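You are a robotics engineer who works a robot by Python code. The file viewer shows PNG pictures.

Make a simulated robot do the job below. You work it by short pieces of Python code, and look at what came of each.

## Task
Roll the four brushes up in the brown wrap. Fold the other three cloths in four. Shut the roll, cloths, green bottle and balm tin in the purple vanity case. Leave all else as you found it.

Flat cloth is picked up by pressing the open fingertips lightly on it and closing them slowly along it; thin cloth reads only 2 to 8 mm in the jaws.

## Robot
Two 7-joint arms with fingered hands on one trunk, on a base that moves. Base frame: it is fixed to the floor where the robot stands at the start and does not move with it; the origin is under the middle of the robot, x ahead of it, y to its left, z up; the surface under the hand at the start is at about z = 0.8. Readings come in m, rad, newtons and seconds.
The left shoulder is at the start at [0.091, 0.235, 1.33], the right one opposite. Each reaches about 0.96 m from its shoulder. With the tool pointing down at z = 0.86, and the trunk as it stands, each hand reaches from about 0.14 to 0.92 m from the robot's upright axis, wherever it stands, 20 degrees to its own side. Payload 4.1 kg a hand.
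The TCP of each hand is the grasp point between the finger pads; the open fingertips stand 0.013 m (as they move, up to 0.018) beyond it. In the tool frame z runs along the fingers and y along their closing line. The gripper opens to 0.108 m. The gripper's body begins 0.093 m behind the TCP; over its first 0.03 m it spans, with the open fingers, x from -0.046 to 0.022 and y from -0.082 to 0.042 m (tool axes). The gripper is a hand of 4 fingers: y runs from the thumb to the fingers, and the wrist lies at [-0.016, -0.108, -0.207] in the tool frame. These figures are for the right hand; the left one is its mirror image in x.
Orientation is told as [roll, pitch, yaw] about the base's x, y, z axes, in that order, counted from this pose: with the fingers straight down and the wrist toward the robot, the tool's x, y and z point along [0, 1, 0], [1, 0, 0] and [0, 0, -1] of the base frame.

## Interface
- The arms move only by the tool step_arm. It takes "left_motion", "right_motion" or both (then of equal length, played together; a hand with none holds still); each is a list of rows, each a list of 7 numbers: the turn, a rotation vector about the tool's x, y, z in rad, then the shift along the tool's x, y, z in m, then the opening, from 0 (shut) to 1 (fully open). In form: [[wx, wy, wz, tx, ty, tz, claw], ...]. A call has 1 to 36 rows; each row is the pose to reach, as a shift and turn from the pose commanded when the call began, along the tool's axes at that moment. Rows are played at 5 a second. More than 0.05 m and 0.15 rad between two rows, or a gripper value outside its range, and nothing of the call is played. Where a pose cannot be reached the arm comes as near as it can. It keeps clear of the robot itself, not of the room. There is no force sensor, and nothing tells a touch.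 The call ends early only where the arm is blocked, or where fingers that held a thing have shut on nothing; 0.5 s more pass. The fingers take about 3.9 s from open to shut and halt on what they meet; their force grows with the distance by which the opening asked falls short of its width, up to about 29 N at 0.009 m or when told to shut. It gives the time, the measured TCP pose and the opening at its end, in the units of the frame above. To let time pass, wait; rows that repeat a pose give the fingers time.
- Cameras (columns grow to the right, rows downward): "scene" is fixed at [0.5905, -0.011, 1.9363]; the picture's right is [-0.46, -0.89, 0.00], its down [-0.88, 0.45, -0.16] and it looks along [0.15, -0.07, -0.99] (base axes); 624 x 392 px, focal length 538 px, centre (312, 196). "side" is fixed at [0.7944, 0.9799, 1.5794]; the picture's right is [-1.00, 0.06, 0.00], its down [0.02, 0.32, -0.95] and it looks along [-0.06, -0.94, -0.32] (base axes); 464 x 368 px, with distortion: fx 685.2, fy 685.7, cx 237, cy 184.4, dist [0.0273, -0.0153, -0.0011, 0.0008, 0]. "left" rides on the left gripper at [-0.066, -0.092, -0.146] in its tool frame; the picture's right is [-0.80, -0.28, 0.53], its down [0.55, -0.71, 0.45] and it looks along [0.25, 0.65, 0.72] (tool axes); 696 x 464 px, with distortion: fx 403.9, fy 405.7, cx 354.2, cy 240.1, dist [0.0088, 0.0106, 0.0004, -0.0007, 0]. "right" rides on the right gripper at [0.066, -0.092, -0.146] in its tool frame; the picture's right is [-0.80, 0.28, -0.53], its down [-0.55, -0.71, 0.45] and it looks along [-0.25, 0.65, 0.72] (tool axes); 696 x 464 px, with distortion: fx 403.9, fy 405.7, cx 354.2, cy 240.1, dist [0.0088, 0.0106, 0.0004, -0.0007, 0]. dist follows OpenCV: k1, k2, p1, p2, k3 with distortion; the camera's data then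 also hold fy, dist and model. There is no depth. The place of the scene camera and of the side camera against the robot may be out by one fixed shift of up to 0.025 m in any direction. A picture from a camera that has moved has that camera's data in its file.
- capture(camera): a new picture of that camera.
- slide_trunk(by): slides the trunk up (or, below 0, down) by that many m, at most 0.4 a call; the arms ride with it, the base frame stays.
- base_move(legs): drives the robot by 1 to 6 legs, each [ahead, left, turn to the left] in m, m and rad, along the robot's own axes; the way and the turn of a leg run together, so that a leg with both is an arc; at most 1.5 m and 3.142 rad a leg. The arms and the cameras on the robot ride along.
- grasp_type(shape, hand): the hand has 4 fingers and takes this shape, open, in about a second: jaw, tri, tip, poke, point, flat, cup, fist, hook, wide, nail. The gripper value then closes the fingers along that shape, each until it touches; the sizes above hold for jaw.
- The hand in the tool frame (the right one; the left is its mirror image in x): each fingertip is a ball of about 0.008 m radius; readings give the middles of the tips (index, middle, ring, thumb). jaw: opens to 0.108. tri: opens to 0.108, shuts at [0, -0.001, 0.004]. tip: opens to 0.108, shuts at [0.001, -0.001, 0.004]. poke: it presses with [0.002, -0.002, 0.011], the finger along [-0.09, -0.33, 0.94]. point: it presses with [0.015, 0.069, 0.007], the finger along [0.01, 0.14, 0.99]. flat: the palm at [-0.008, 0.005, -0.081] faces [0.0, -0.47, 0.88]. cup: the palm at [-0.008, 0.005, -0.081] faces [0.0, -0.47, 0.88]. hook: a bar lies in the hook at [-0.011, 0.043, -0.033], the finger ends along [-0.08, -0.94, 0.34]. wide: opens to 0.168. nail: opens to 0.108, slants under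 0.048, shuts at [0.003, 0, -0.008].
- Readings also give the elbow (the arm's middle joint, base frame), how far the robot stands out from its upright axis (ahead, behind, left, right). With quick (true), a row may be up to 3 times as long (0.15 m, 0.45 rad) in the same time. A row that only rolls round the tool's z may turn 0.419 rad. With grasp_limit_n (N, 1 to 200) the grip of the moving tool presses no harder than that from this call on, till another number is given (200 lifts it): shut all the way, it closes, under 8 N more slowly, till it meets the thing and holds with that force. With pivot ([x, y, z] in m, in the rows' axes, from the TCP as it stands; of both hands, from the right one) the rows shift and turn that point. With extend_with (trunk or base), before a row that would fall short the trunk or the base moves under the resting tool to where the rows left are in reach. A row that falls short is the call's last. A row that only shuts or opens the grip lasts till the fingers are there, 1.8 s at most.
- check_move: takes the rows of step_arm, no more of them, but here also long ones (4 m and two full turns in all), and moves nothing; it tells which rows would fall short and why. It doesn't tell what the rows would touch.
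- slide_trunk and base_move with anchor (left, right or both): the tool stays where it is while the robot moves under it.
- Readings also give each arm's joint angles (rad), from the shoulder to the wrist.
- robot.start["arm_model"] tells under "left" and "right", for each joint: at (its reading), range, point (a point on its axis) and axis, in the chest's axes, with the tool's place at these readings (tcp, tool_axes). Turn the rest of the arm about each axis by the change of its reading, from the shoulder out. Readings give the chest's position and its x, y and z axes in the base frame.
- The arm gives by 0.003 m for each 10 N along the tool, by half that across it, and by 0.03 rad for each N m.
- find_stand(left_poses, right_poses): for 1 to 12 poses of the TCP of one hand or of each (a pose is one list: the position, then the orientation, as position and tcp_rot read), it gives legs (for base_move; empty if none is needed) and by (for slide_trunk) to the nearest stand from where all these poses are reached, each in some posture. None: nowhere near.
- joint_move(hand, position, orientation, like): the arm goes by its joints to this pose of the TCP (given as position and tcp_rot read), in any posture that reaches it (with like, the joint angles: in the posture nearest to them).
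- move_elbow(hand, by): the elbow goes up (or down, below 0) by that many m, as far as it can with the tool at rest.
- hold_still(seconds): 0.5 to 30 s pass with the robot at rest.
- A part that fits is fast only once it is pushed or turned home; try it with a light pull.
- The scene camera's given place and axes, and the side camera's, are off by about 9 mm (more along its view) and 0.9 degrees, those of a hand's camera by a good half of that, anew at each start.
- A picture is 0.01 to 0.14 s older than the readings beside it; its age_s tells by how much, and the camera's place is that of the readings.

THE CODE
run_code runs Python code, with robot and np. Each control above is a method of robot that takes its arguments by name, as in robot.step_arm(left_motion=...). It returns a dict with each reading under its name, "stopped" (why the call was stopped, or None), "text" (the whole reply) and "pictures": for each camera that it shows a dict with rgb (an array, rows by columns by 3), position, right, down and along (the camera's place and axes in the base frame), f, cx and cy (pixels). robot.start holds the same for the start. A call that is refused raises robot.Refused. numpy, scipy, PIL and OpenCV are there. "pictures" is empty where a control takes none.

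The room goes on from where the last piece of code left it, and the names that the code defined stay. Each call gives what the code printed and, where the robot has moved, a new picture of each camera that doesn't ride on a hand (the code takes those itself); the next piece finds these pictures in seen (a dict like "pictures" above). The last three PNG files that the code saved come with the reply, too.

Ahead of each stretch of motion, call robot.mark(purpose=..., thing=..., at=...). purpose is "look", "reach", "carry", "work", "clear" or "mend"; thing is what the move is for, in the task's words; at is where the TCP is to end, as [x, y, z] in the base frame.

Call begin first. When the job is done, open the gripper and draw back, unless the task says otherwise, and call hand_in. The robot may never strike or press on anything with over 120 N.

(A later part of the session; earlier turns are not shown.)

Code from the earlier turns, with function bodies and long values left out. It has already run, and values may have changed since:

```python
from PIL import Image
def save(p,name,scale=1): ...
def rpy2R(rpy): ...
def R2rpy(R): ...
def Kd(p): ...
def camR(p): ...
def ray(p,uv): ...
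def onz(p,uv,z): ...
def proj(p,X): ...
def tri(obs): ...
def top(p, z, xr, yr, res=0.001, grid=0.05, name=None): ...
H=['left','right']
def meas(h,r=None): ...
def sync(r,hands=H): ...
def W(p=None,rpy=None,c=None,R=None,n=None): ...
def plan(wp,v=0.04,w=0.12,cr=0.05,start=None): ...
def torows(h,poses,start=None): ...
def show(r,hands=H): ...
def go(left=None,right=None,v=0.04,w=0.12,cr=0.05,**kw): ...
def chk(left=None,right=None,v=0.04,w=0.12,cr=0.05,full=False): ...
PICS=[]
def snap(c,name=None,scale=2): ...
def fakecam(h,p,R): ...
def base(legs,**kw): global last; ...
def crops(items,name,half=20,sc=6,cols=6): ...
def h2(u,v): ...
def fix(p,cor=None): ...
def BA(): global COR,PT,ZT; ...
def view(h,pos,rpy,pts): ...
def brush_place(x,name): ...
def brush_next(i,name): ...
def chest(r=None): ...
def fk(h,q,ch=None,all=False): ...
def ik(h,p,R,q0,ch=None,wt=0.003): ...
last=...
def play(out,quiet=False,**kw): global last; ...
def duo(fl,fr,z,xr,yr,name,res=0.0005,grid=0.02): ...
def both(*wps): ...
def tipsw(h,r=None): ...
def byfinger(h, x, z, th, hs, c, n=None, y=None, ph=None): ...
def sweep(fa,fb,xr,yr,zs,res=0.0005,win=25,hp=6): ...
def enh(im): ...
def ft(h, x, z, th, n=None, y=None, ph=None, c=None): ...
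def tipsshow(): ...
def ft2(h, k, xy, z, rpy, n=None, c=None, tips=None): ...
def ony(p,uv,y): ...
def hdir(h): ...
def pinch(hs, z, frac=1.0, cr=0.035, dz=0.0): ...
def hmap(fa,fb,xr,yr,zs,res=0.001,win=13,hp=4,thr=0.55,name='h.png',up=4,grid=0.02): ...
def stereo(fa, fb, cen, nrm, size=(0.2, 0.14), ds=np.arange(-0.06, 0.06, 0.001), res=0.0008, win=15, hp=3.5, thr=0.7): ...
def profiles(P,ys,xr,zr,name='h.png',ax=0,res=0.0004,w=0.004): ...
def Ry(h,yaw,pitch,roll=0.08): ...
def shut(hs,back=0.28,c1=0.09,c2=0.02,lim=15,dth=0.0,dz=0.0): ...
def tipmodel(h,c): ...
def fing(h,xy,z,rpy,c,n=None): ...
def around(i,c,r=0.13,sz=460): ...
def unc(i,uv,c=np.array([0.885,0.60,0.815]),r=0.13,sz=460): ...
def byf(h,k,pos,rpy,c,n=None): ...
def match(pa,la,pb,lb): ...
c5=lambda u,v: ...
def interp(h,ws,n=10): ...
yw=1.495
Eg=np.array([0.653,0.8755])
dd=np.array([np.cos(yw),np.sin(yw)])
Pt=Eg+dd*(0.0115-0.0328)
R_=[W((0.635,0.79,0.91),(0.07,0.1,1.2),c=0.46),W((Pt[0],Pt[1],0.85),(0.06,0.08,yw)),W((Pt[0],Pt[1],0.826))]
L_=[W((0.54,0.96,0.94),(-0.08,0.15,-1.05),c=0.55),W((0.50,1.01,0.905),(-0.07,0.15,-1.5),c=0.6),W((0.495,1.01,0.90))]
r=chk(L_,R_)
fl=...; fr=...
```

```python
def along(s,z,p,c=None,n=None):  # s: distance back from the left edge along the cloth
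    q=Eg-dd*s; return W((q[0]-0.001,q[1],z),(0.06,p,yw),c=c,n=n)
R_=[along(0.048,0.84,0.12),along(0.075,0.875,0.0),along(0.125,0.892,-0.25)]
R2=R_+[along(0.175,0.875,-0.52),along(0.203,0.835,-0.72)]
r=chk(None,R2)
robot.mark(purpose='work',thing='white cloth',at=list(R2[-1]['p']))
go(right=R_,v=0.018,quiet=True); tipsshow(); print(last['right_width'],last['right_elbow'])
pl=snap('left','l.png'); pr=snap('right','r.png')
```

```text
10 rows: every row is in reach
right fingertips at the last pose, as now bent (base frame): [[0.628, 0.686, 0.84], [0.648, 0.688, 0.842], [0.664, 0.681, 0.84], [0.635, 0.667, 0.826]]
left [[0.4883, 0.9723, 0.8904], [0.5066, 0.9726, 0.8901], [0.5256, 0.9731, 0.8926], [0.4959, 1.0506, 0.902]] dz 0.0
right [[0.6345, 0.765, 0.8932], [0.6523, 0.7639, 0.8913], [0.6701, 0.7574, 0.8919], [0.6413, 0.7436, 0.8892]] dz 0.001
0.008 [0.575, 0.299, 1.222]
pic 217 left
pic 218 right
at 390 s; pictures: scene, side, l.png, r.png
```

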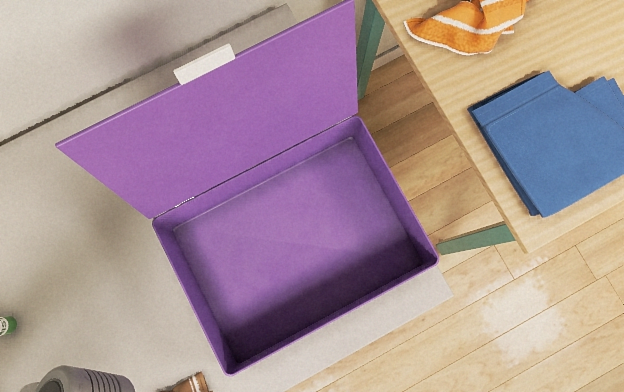

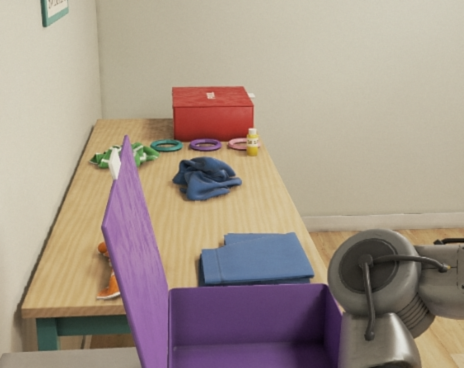

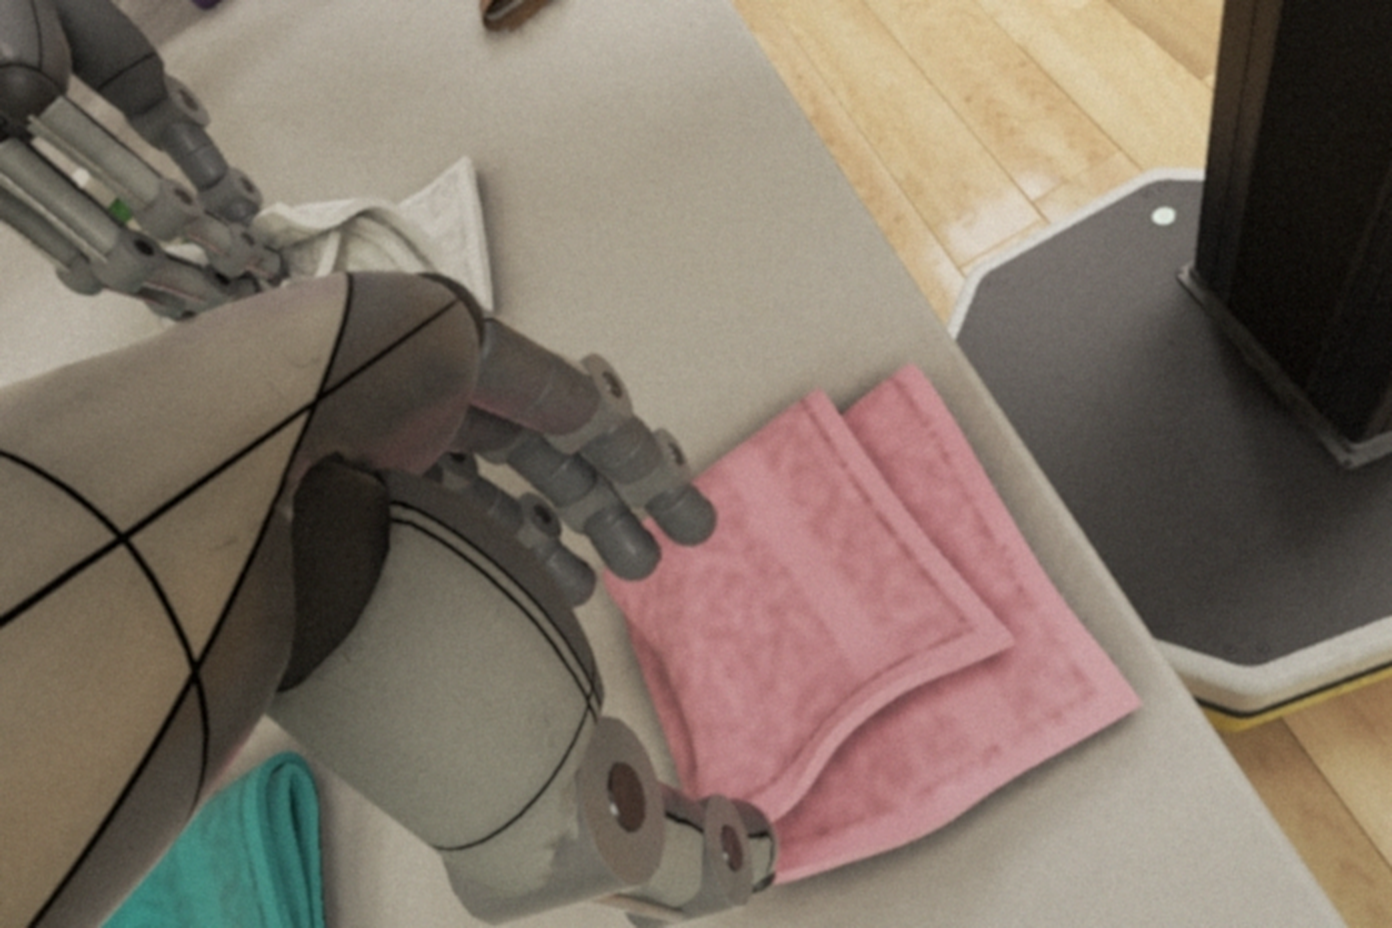

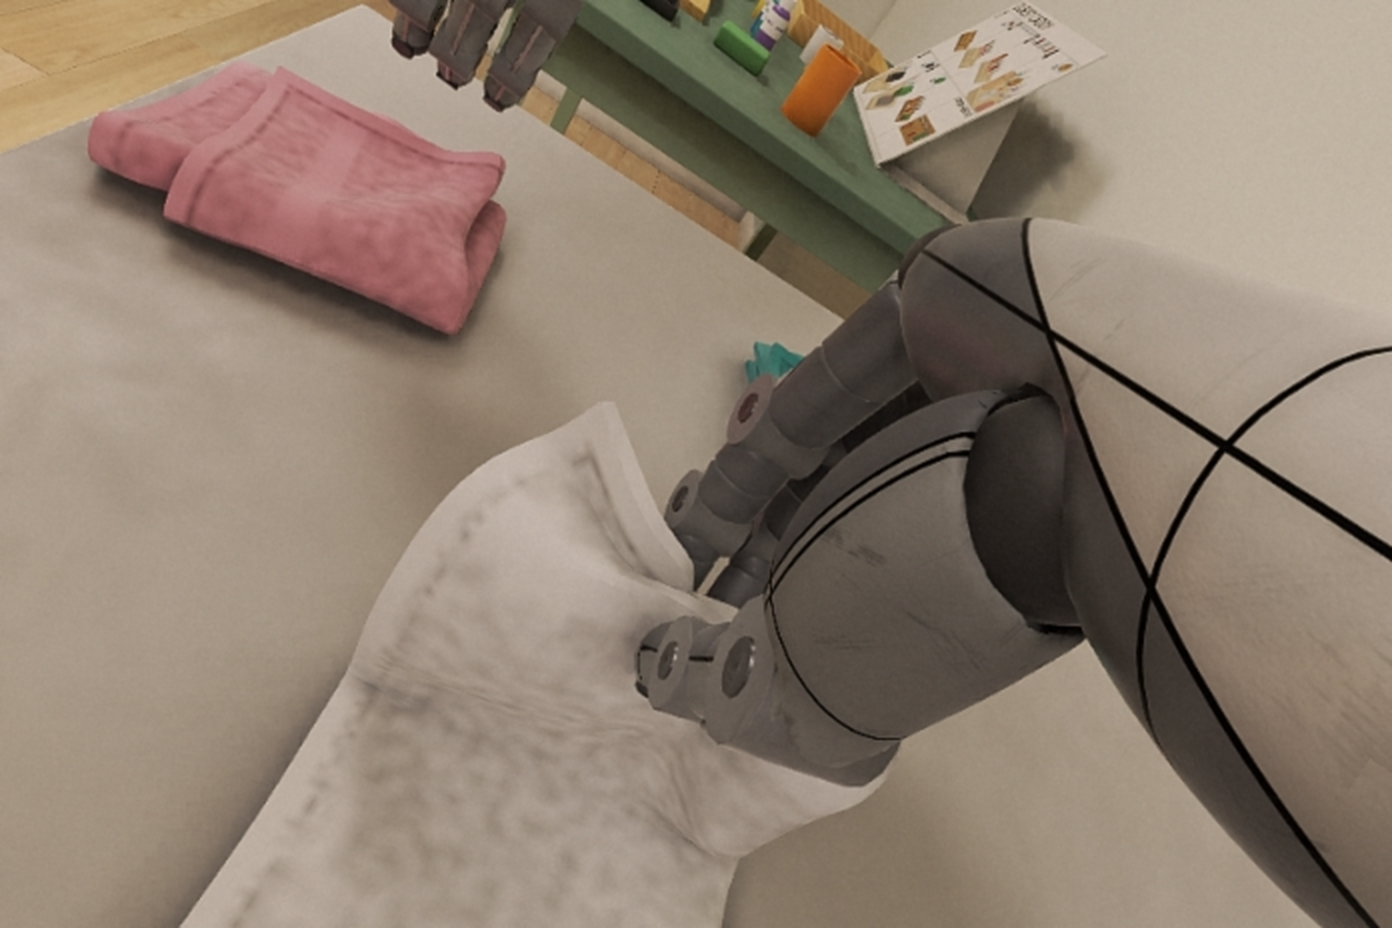

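```python
fr=fix(pr); fl=fix(pl)
pts=[[0.605,0.88,0.805],[0.65,0.876,0.805],[0.60,0.85,0.805],[0.595,0.82,0.805],[0.715,0.868,0.81]]
print((proj(fr,pts)*2).round(),(proj(fl,pts)*2).round())
Image.fromarray(np.asarray(pl['rgb']).astype(np.uint8)).crop((60,50,290,280)).resize((1150,1150),Image.BICUBIC).save('z.png')
print([np.round(onz(fr,h2(*u),0.811),4).tolist() for u in [(182,925),(300,745),(345,680),(722,925)]])
```

```text
[[532. 461.]
 [628. 520.]
 [499. 503.]
 [459. 553.]
 [764. 596.]] [[494. 525.]
 [414. 562.]
 [493. 465.]
 [493. 410.]
 [298. 603.]]
[[0.5778, 0.6937, 0.811], [0.5804, 0.7362, 0.811], [0.5823, 0.7568, 0.811], [0.7051, 0.7327, 0.811]]
at 390 s; pictures: z.png
```

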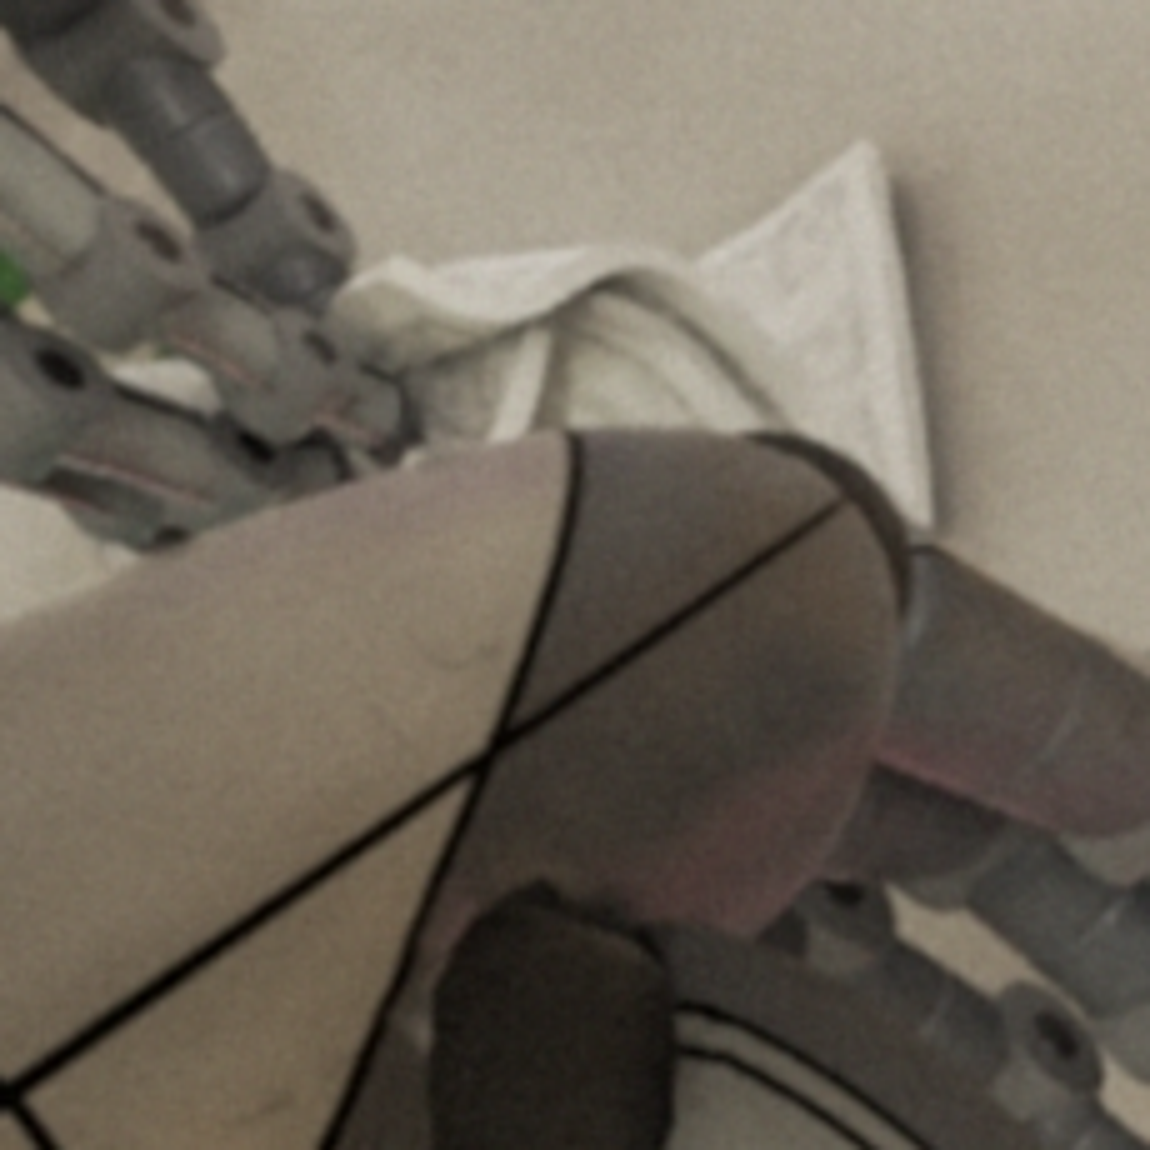

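```python
go(right=[along(0.172,0.876,-0.52),along(0.200,0.848,-0.68),along(0.204,0.835,-0.72)],v=0.016,w=0.09,quiet=True); tipsshow(); print(last['right_width'],last['right_elbow'])
pl=snap('left'); pr=snap('right','r.png')
Image.fromarray(np.asarray(pl['rgb']).astype(np.uint8)).crop((80,0,310,230)).resize((1150,1150),Image.BICUBIC).save('z.png')
```

```text
left [[0.4882, 0.9718, 0.8906], [0.5065, 0.9721, 0.8903], [0.5255, 0.9726, 0.8928], [0.4958, 1.0501, 0.9022]] dz 0.0002
right [[0.6286, 0.6853, 0.841], [0.6465, 0.6852, 0.8389], [0.6643, 0.6789, 0.8376], [0.6353, 0.6685, 0.8287]] dz 0.0
0.008 [0.525, 0.259, 1.174]
pic 219 left
pic 220 right
at 393 s; pictures: scene, side, r.png, z.png
```

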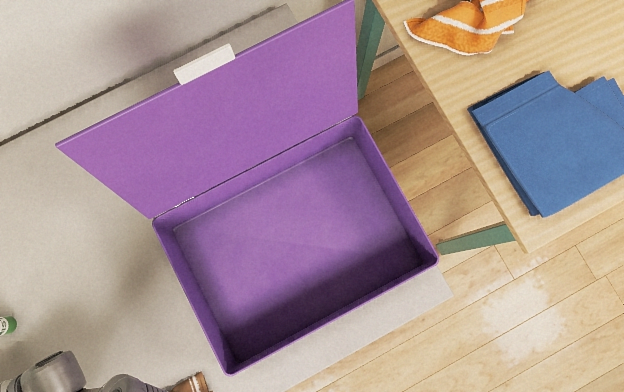

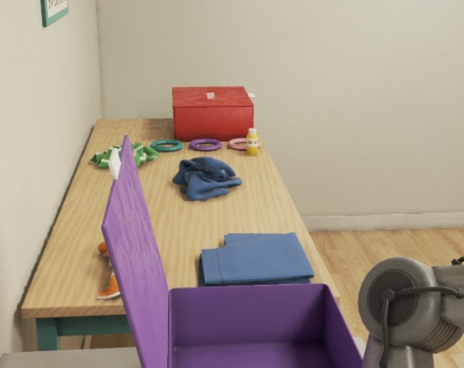

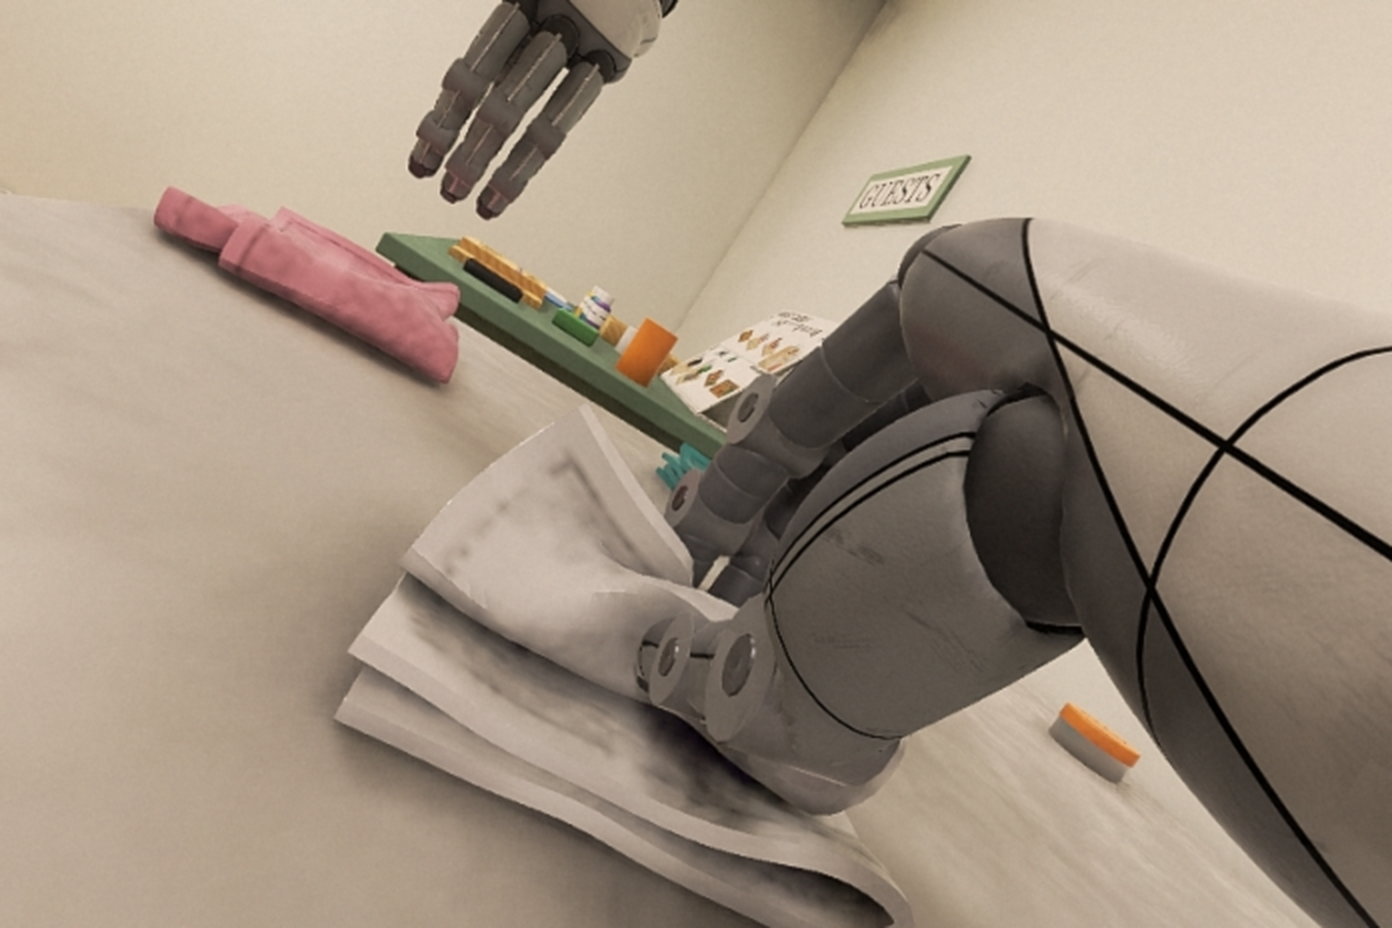

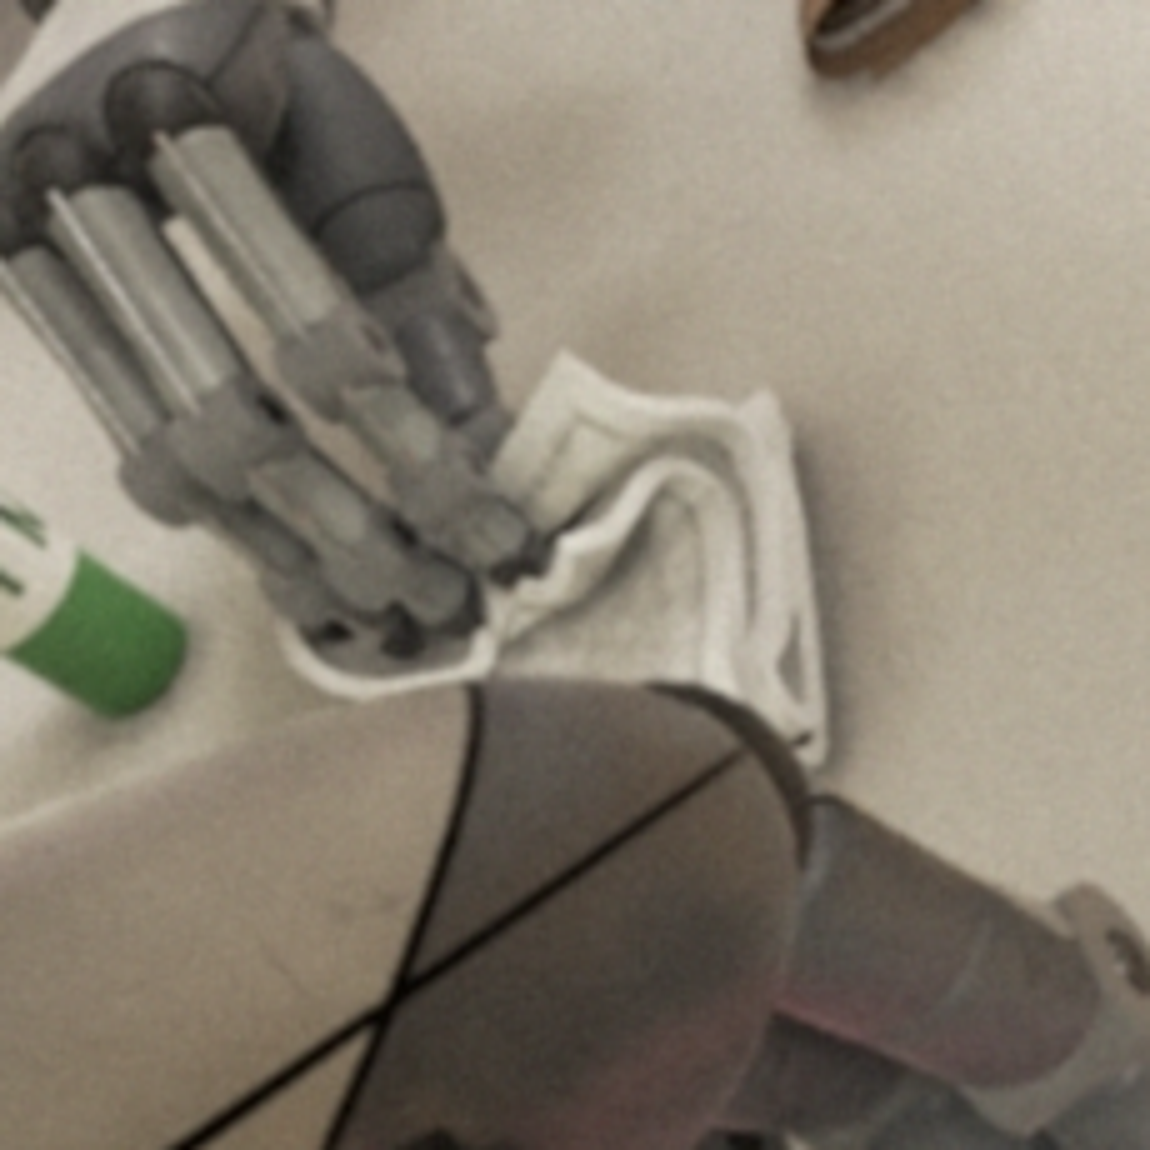

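```python
m=tipsw('right')[1][:2].copy()
rp=lambda p:(0.06,p,yw)
R_=[fing('right',m+dd*0.002,0.840,rp(-0.62),0.14),fing('right',m-dd*0.012,0.838,rp(-0.5),0.24),fing('right',m-dd*0.055,0.836,rp(-0.35),0.28)]
for w in R_: print(np.round(w['p']+tipmodel('right',w['c'])@w['R'].T,4).tolist())
R_+=[W((0.633,0.615,0.87),rp(-0.25),c=0.4),W((0.64,0.68,0.93),rp(0.1),c=0.6)]
robot.mark(purpose='clear',thing='white cloth',at=[0.64,0.68,0.93])
go(right=R_[:3],v=0.014,w=0.09,cr=0.05,quiet=True)
pl=snap('left'); pr=snap('right','r.png')
Image.fromarray(np.asarray(pl['rgb']).astype(np.uint8)).crop((80,0,310,230)).resize((1150,1150),Image.BICUBIC).save('z.png')
```

```text
[[0.628, 0.688, 0.8408], [0.6467, 0.6872, 0.84], [0.6647, 0.6843, 0.842], [0.6352, 0.6617, 0.8232]]
[[0.627, 0.6742, 0.8388], [0.6456, 0.6732, 0.838], [0.6637, 0.6706, 0.8402], [0.6341, 0.6365, 0.8192]]
[[0.6237, 0.6314, 0.8369], [0.6424, 0.6303, 0.836], [0.6604, 0.6281, 0.8384], [0.6307, 0.5871, 0.8216]]
pic 221 left
pic 222 right
at 396 s; pictures: scene, side, r.png, z.png
```

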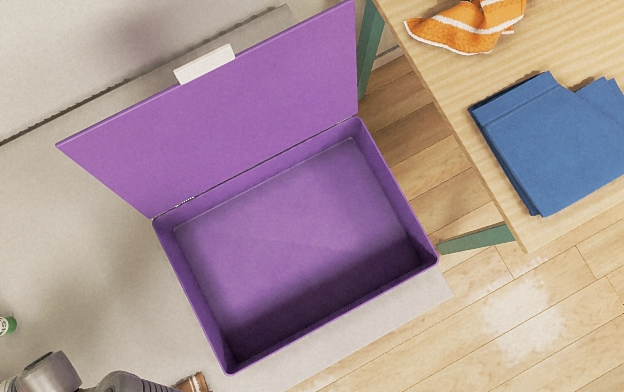

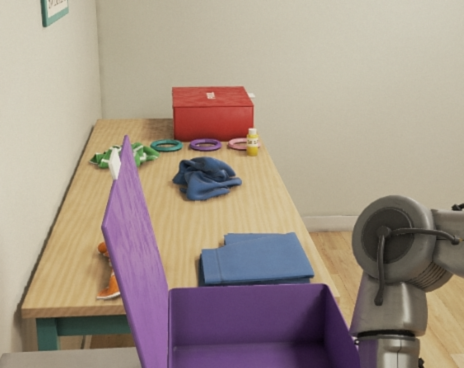

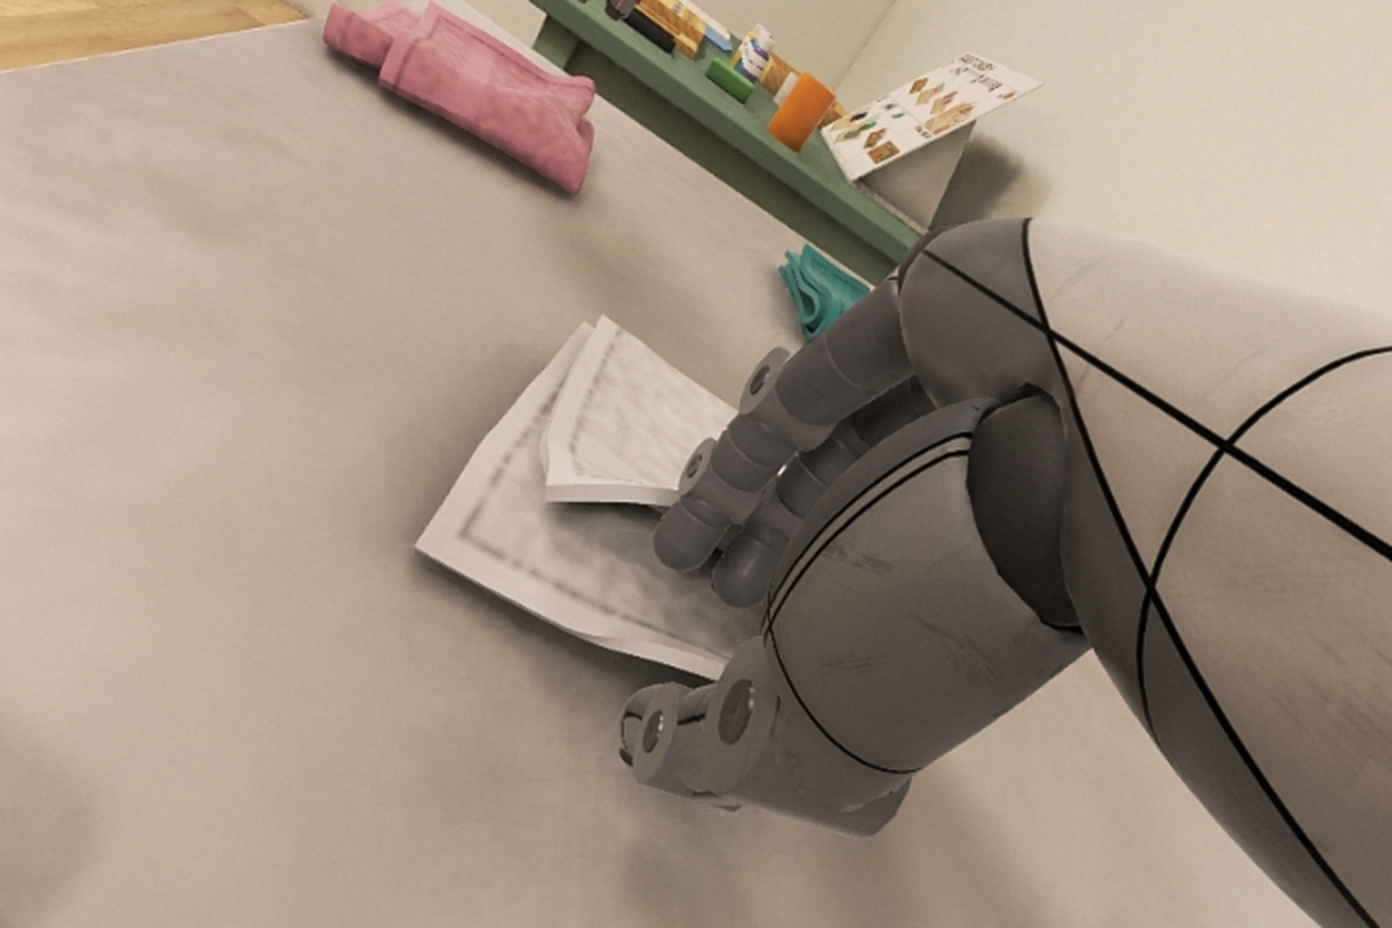

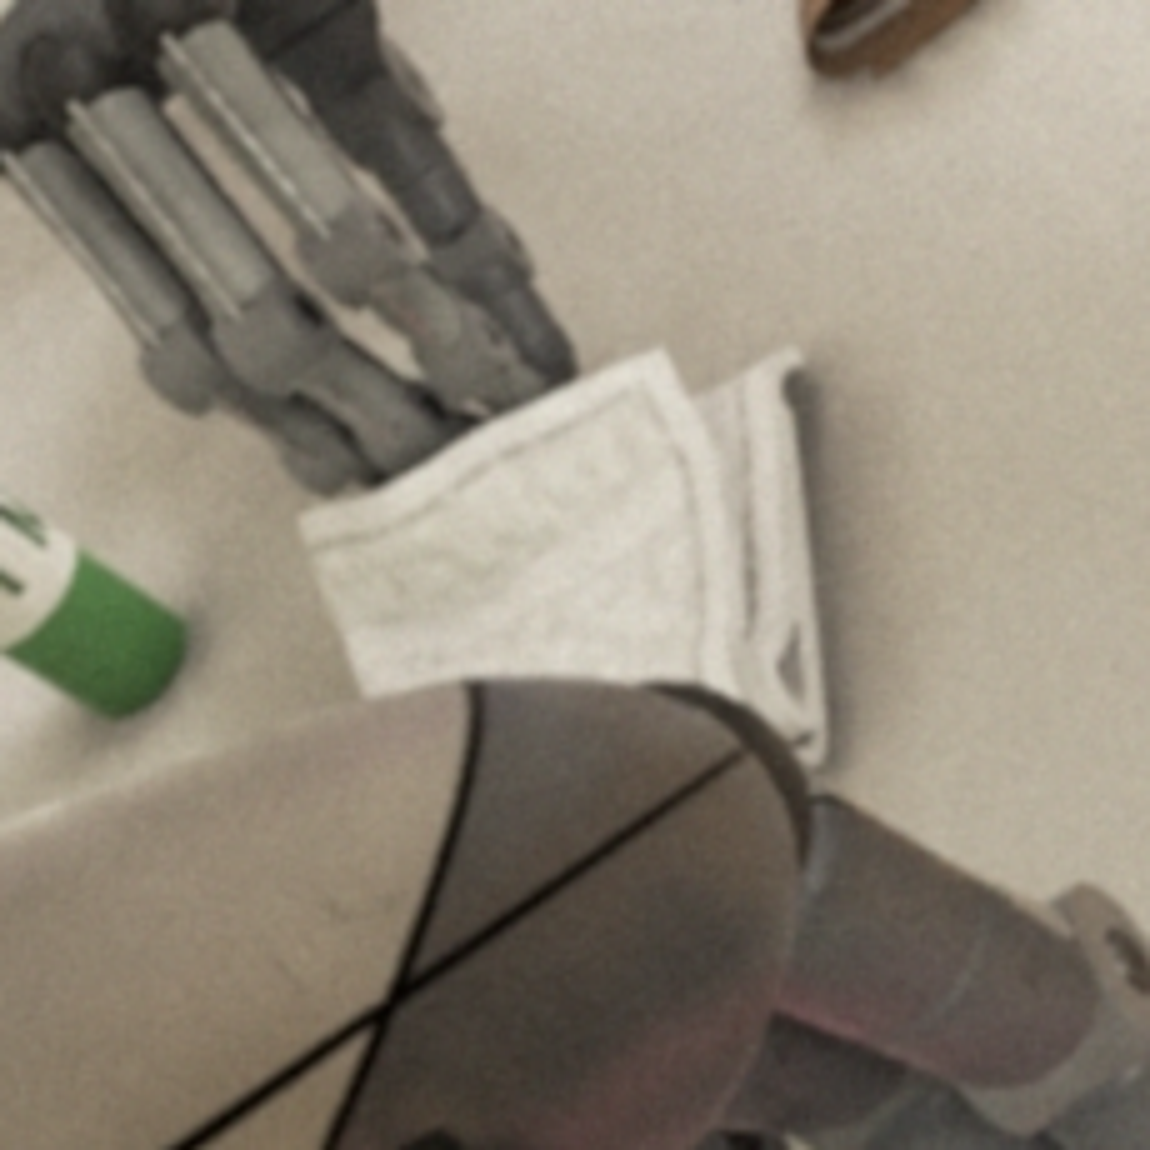

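```python
R_=[fing('right',m-dd*0.088,0.834,rp(-0.32),0.30),W((0.632,0.585,0.875),rp(-0.2),c=0.4),W((0.64,0.66,0.925),rp(0.05),c=0.6),W((0.645,0.70,0.92),rp(0.12),c=0.65)]
robot.mark(purpose='clear',thing='white cloth',at=[0.645,0.70,0.92])
go(right=R_,v=0.022,w=0.09,cr=0.06,quiet=True)
pl=snap('left'); pr=snap('right','r.png'); fl=fix(pl); fr=fix(pr)
Image.fromarray(np.asarray(pl['rgb']).astype(np.uint8)).crop((80,0,310,230)).resize((920,920),Image.BICUBIC).save('z.png')
top(fr,0.82,(0.54,0.76),(0.58,0.80),res=0.0003,grid=0.02,name='t.png');
```

```text
pic 223 left
pic 224 right
at 398 s; pictures: scene, side, r.png, z.png, t.png
```

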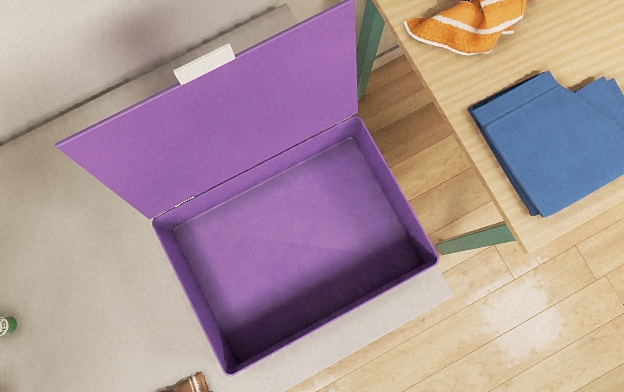

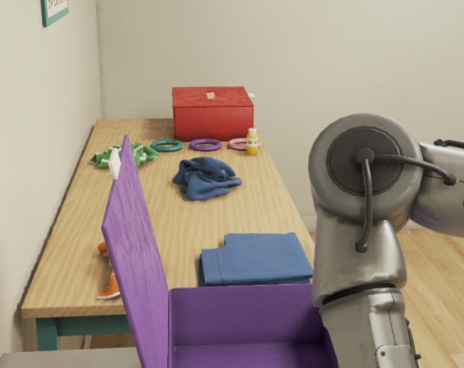

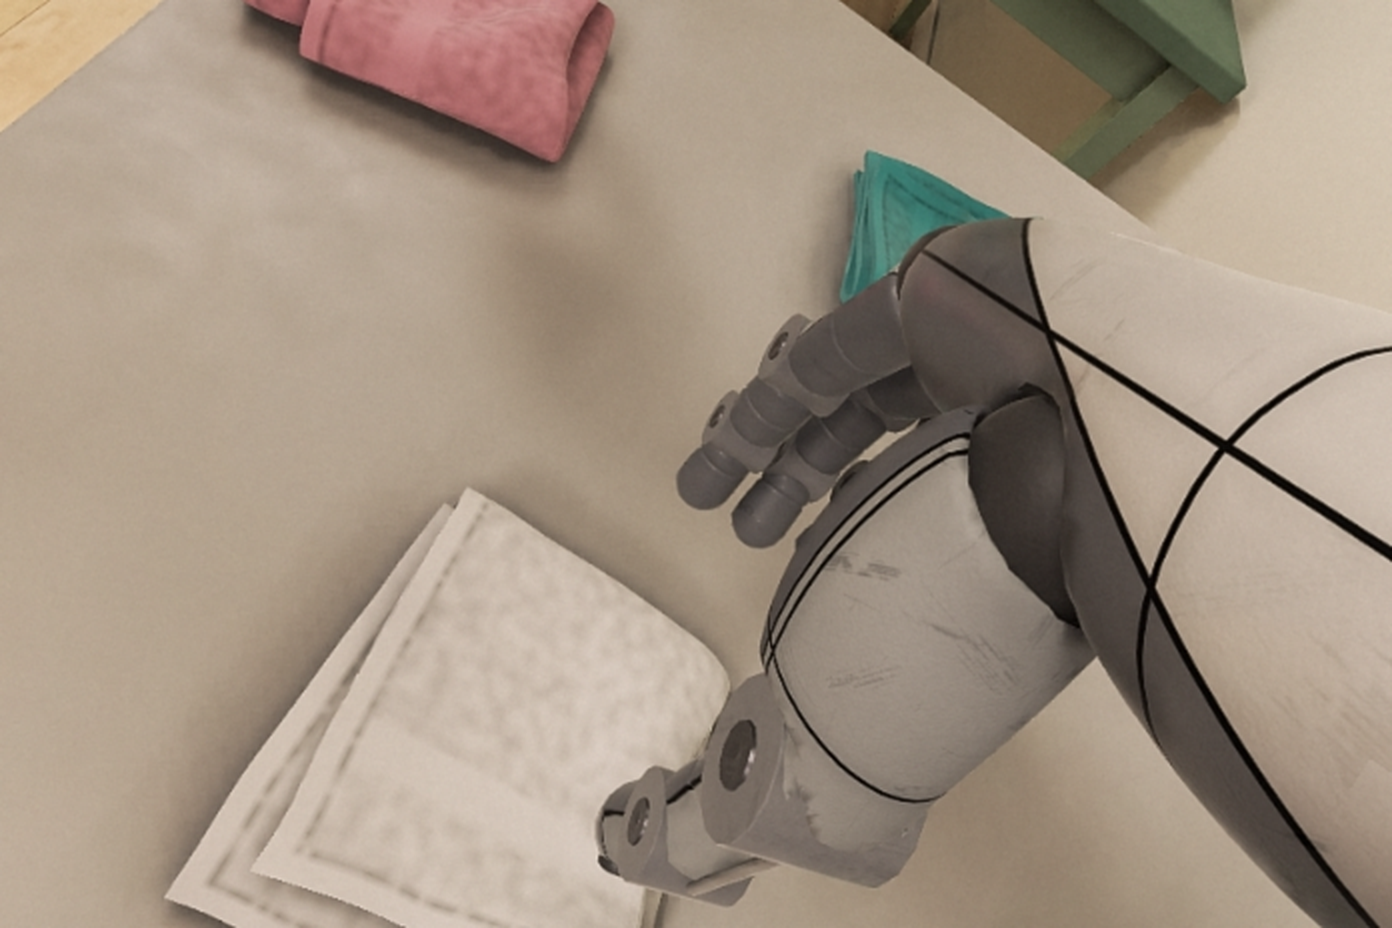

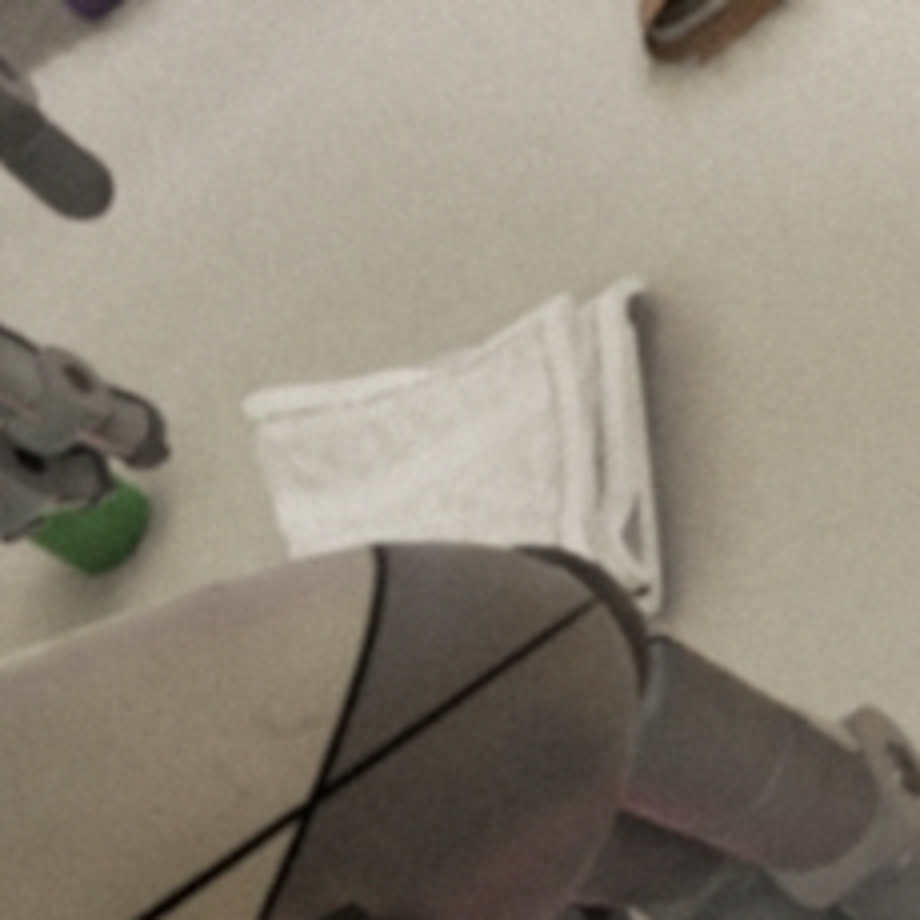

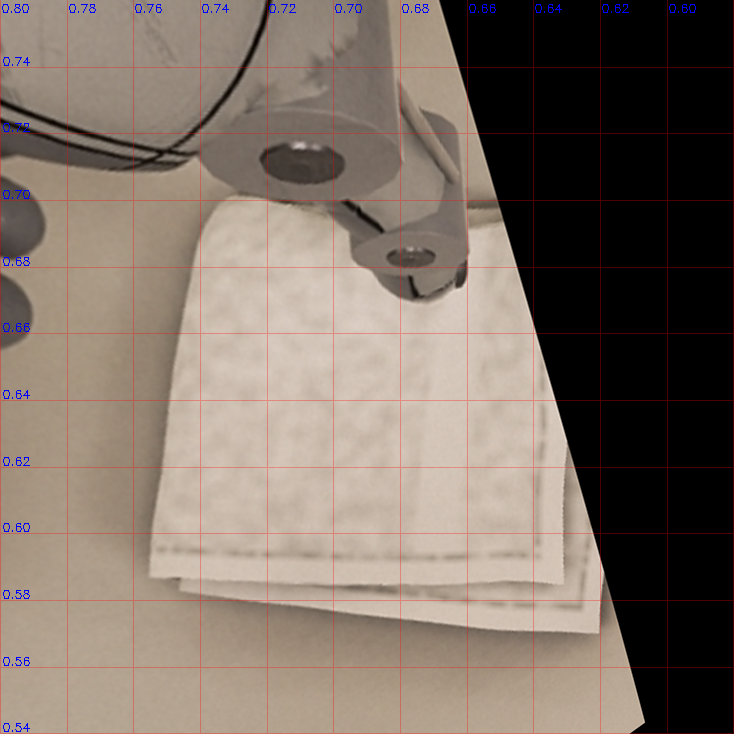

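```python
def toolpt(il,ul,ir,ur):
    X,e_=tri([(fix(PICS[il]),ul),(fix(PICS[ir]),ur)]); p,R=PICS[ir]['tcp']; return ((X-p)@R).round(4),round(e_[0],4)
print('c.56 PIP',toolpt(179,h2(761,313),180,h2(775,350)),'DIP',toolpt(179,h2(807,327),180,h2(712,428)))
print('c.1 PIP',toolpt(181,(379.6,140.6),182,h2(750,405)),'DIP',toolpt(181,(405.6,139.2),182,h2(682,497)))
# pink spine from right camera (224, 218) and left camera (214)
a=fix(PICS[224]); b=fix(PICS[218]); c_=fix(PICS[214]); e2=fix(PICS[220])
print(tri([(a,h2(556,162)),(b,h2(455,335)),(e2,h2(446,382))]))
print(tri([(a,h2(301,55)),(b,h2(165,217)),(e2,h2(220,263))]))
print(tri([(b,h2(177,172)),(e2,h2(235,230)),(c_,h2(825,392))]))
print(tri([(b,h2(277,68)),(e2,h2(282,208)),(c_,h2(1013,641))]))
print([np.round(onz(fr,h2(*u),0.822),4).tolist() for u in [(468,488),(590,570),(690,635),(728,680)]])
print(tri([(fr,h2(468,488)),(fix(PICS[222]),h2(602,316))]))
Z=hmap(fix(PICS[224]),fix(PICS[222]),(0.56,0.72),(0.62,0.78),np.arange(0.80,0.86,0.001),up=4,win=15)
```

```text
c.56 PIP (array([ 0.0198,  0.0468, -0.0394]), 0.0006) DIP (array([ 0.0174,  0.0439, -0.0118]), 0.001)
c.1 PIP (array([ 0.02  ,  0.0296, -0.0372]), 0.0006) DIP (array([ 0.0178,  0.0204, -0.0115]), 0.0008)
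(array([0.5531, 0.9311, 0.8046]), [0.0004426556902628876, 0.0003918370217389928, 0.0006239007870676885])
(array([0.4485, 0.9045, 0.8047]), [0.0004122487547462791, 0.00030216343126604435, 0.0006432287663194196])
(array([0.4475, 0.9098, 0.8202]), [0.0011531945726753494, 0.001084548793784228, 0.0018347119412923728])
(array([0.4291, 1.0163, 0.8253]), [0.001595226493806545, 0.0009366232010410825, 0.00223283243648583])
[[0.5875, 0.754, 0.822], [0.6373, 0.7465, 0.822], [0.6802, 0.7408, 0.822], [0.6992, 0.7315, 0.822]]
(array([0.5875, 0.7528, 0.8246]), [2.0490804064855278e-05, 2.0490804064644597e-05])
at 398 s; pictures: h.png
```

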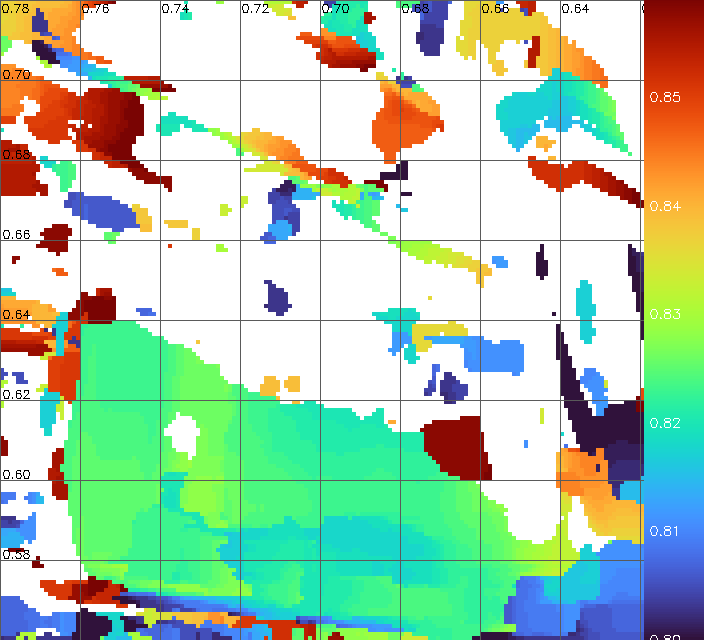

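```python
SP={'right':(np.array([0.640,0.7495]),1.44),'left':(np.array([0.490,0.9115]),-1.33)}
RO={'right':0.06,'left':-0.06}
def spine_pose(h,zf=0.8085,c=0.44,pitch=0.30,out=0.012):
    E,yaw=SP[h]; d=np.array([np.cos(yaw),np.sin(yaw),0]); R=rpy2R((RO[h],pitch,yaw))
    t=tipmodel(h,c)@R.T
    p=np.r_[E,0]+d*(out-t[1]@d); p[2]=zf-t[:3,2].min()
    return W(p,R=R,c=c)
wp={}
for h in H:
    a=spine_pose(h,0.85,c=0.48,out=0.016); b=spine_pose(h,0.818)
    wp[h]=[a,b]; print(h,np.round(b['p']+tipmodel(h,0.44)@b['R'].T,4).tolist())
r=chk(wp['left'],wp['right'])
if 'every row' in r['text']:
    robot.mark(purpose='reach',thing='white cloth and pink cloth',at=list(spine_pose('right')['p']))
    go(**wp,v=0.022,quiet=True); tipsshow()
    pl=snap('left','l.png'); pr=snap('right','r.png')
```

```text
left [[0.484, 0.8974, 0.8189], [0.502, 0.9021, 0.818], [0.5199, 0.9057, 0.8204], [0.4808, 0.9589, 0.8381]]
right [[0.6324, 0.7629, 0.8189], [0.6509, 0.7602, 0.818], [0.6691, 0.7585, 0.8204], [0.636, 0.7013, 0.8381]]
6 rows: every row is in reach
left fingertips at the last pose, as now bent (base frame): [[0.485, 0.892, 0.817], [0.503, 0.895, 0.816], [0.522, 0.898, 0.818], [0.48, 0.968, 0.84]]
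right fingertips at the last pose, as now bent (base frame): [[0.634, 0.774, 0.816], [0.653, 0.771, 0.814], [0.671, 0.77, 0.817], [0.637, 0.691, 0.841]]
left [[0.4838, 0.8989, 0.818], [0.5012, 0.902, 0.8182], [0.52, 0.9069, 0.8211], [0.4802, 0.9603, 0.8382]] dz 0.0001
right [[0.6333, 0.7632, 0.8189], [0.6517, 0.7616, 0.8183], [0.6691, 0.7599, 0.8192], [0.6373, 0.7023, 0.8384]] dz -0.0001
pic 225 left
pic 226 right
at 401 s; pictures: scene, side, l.png, r.png
```

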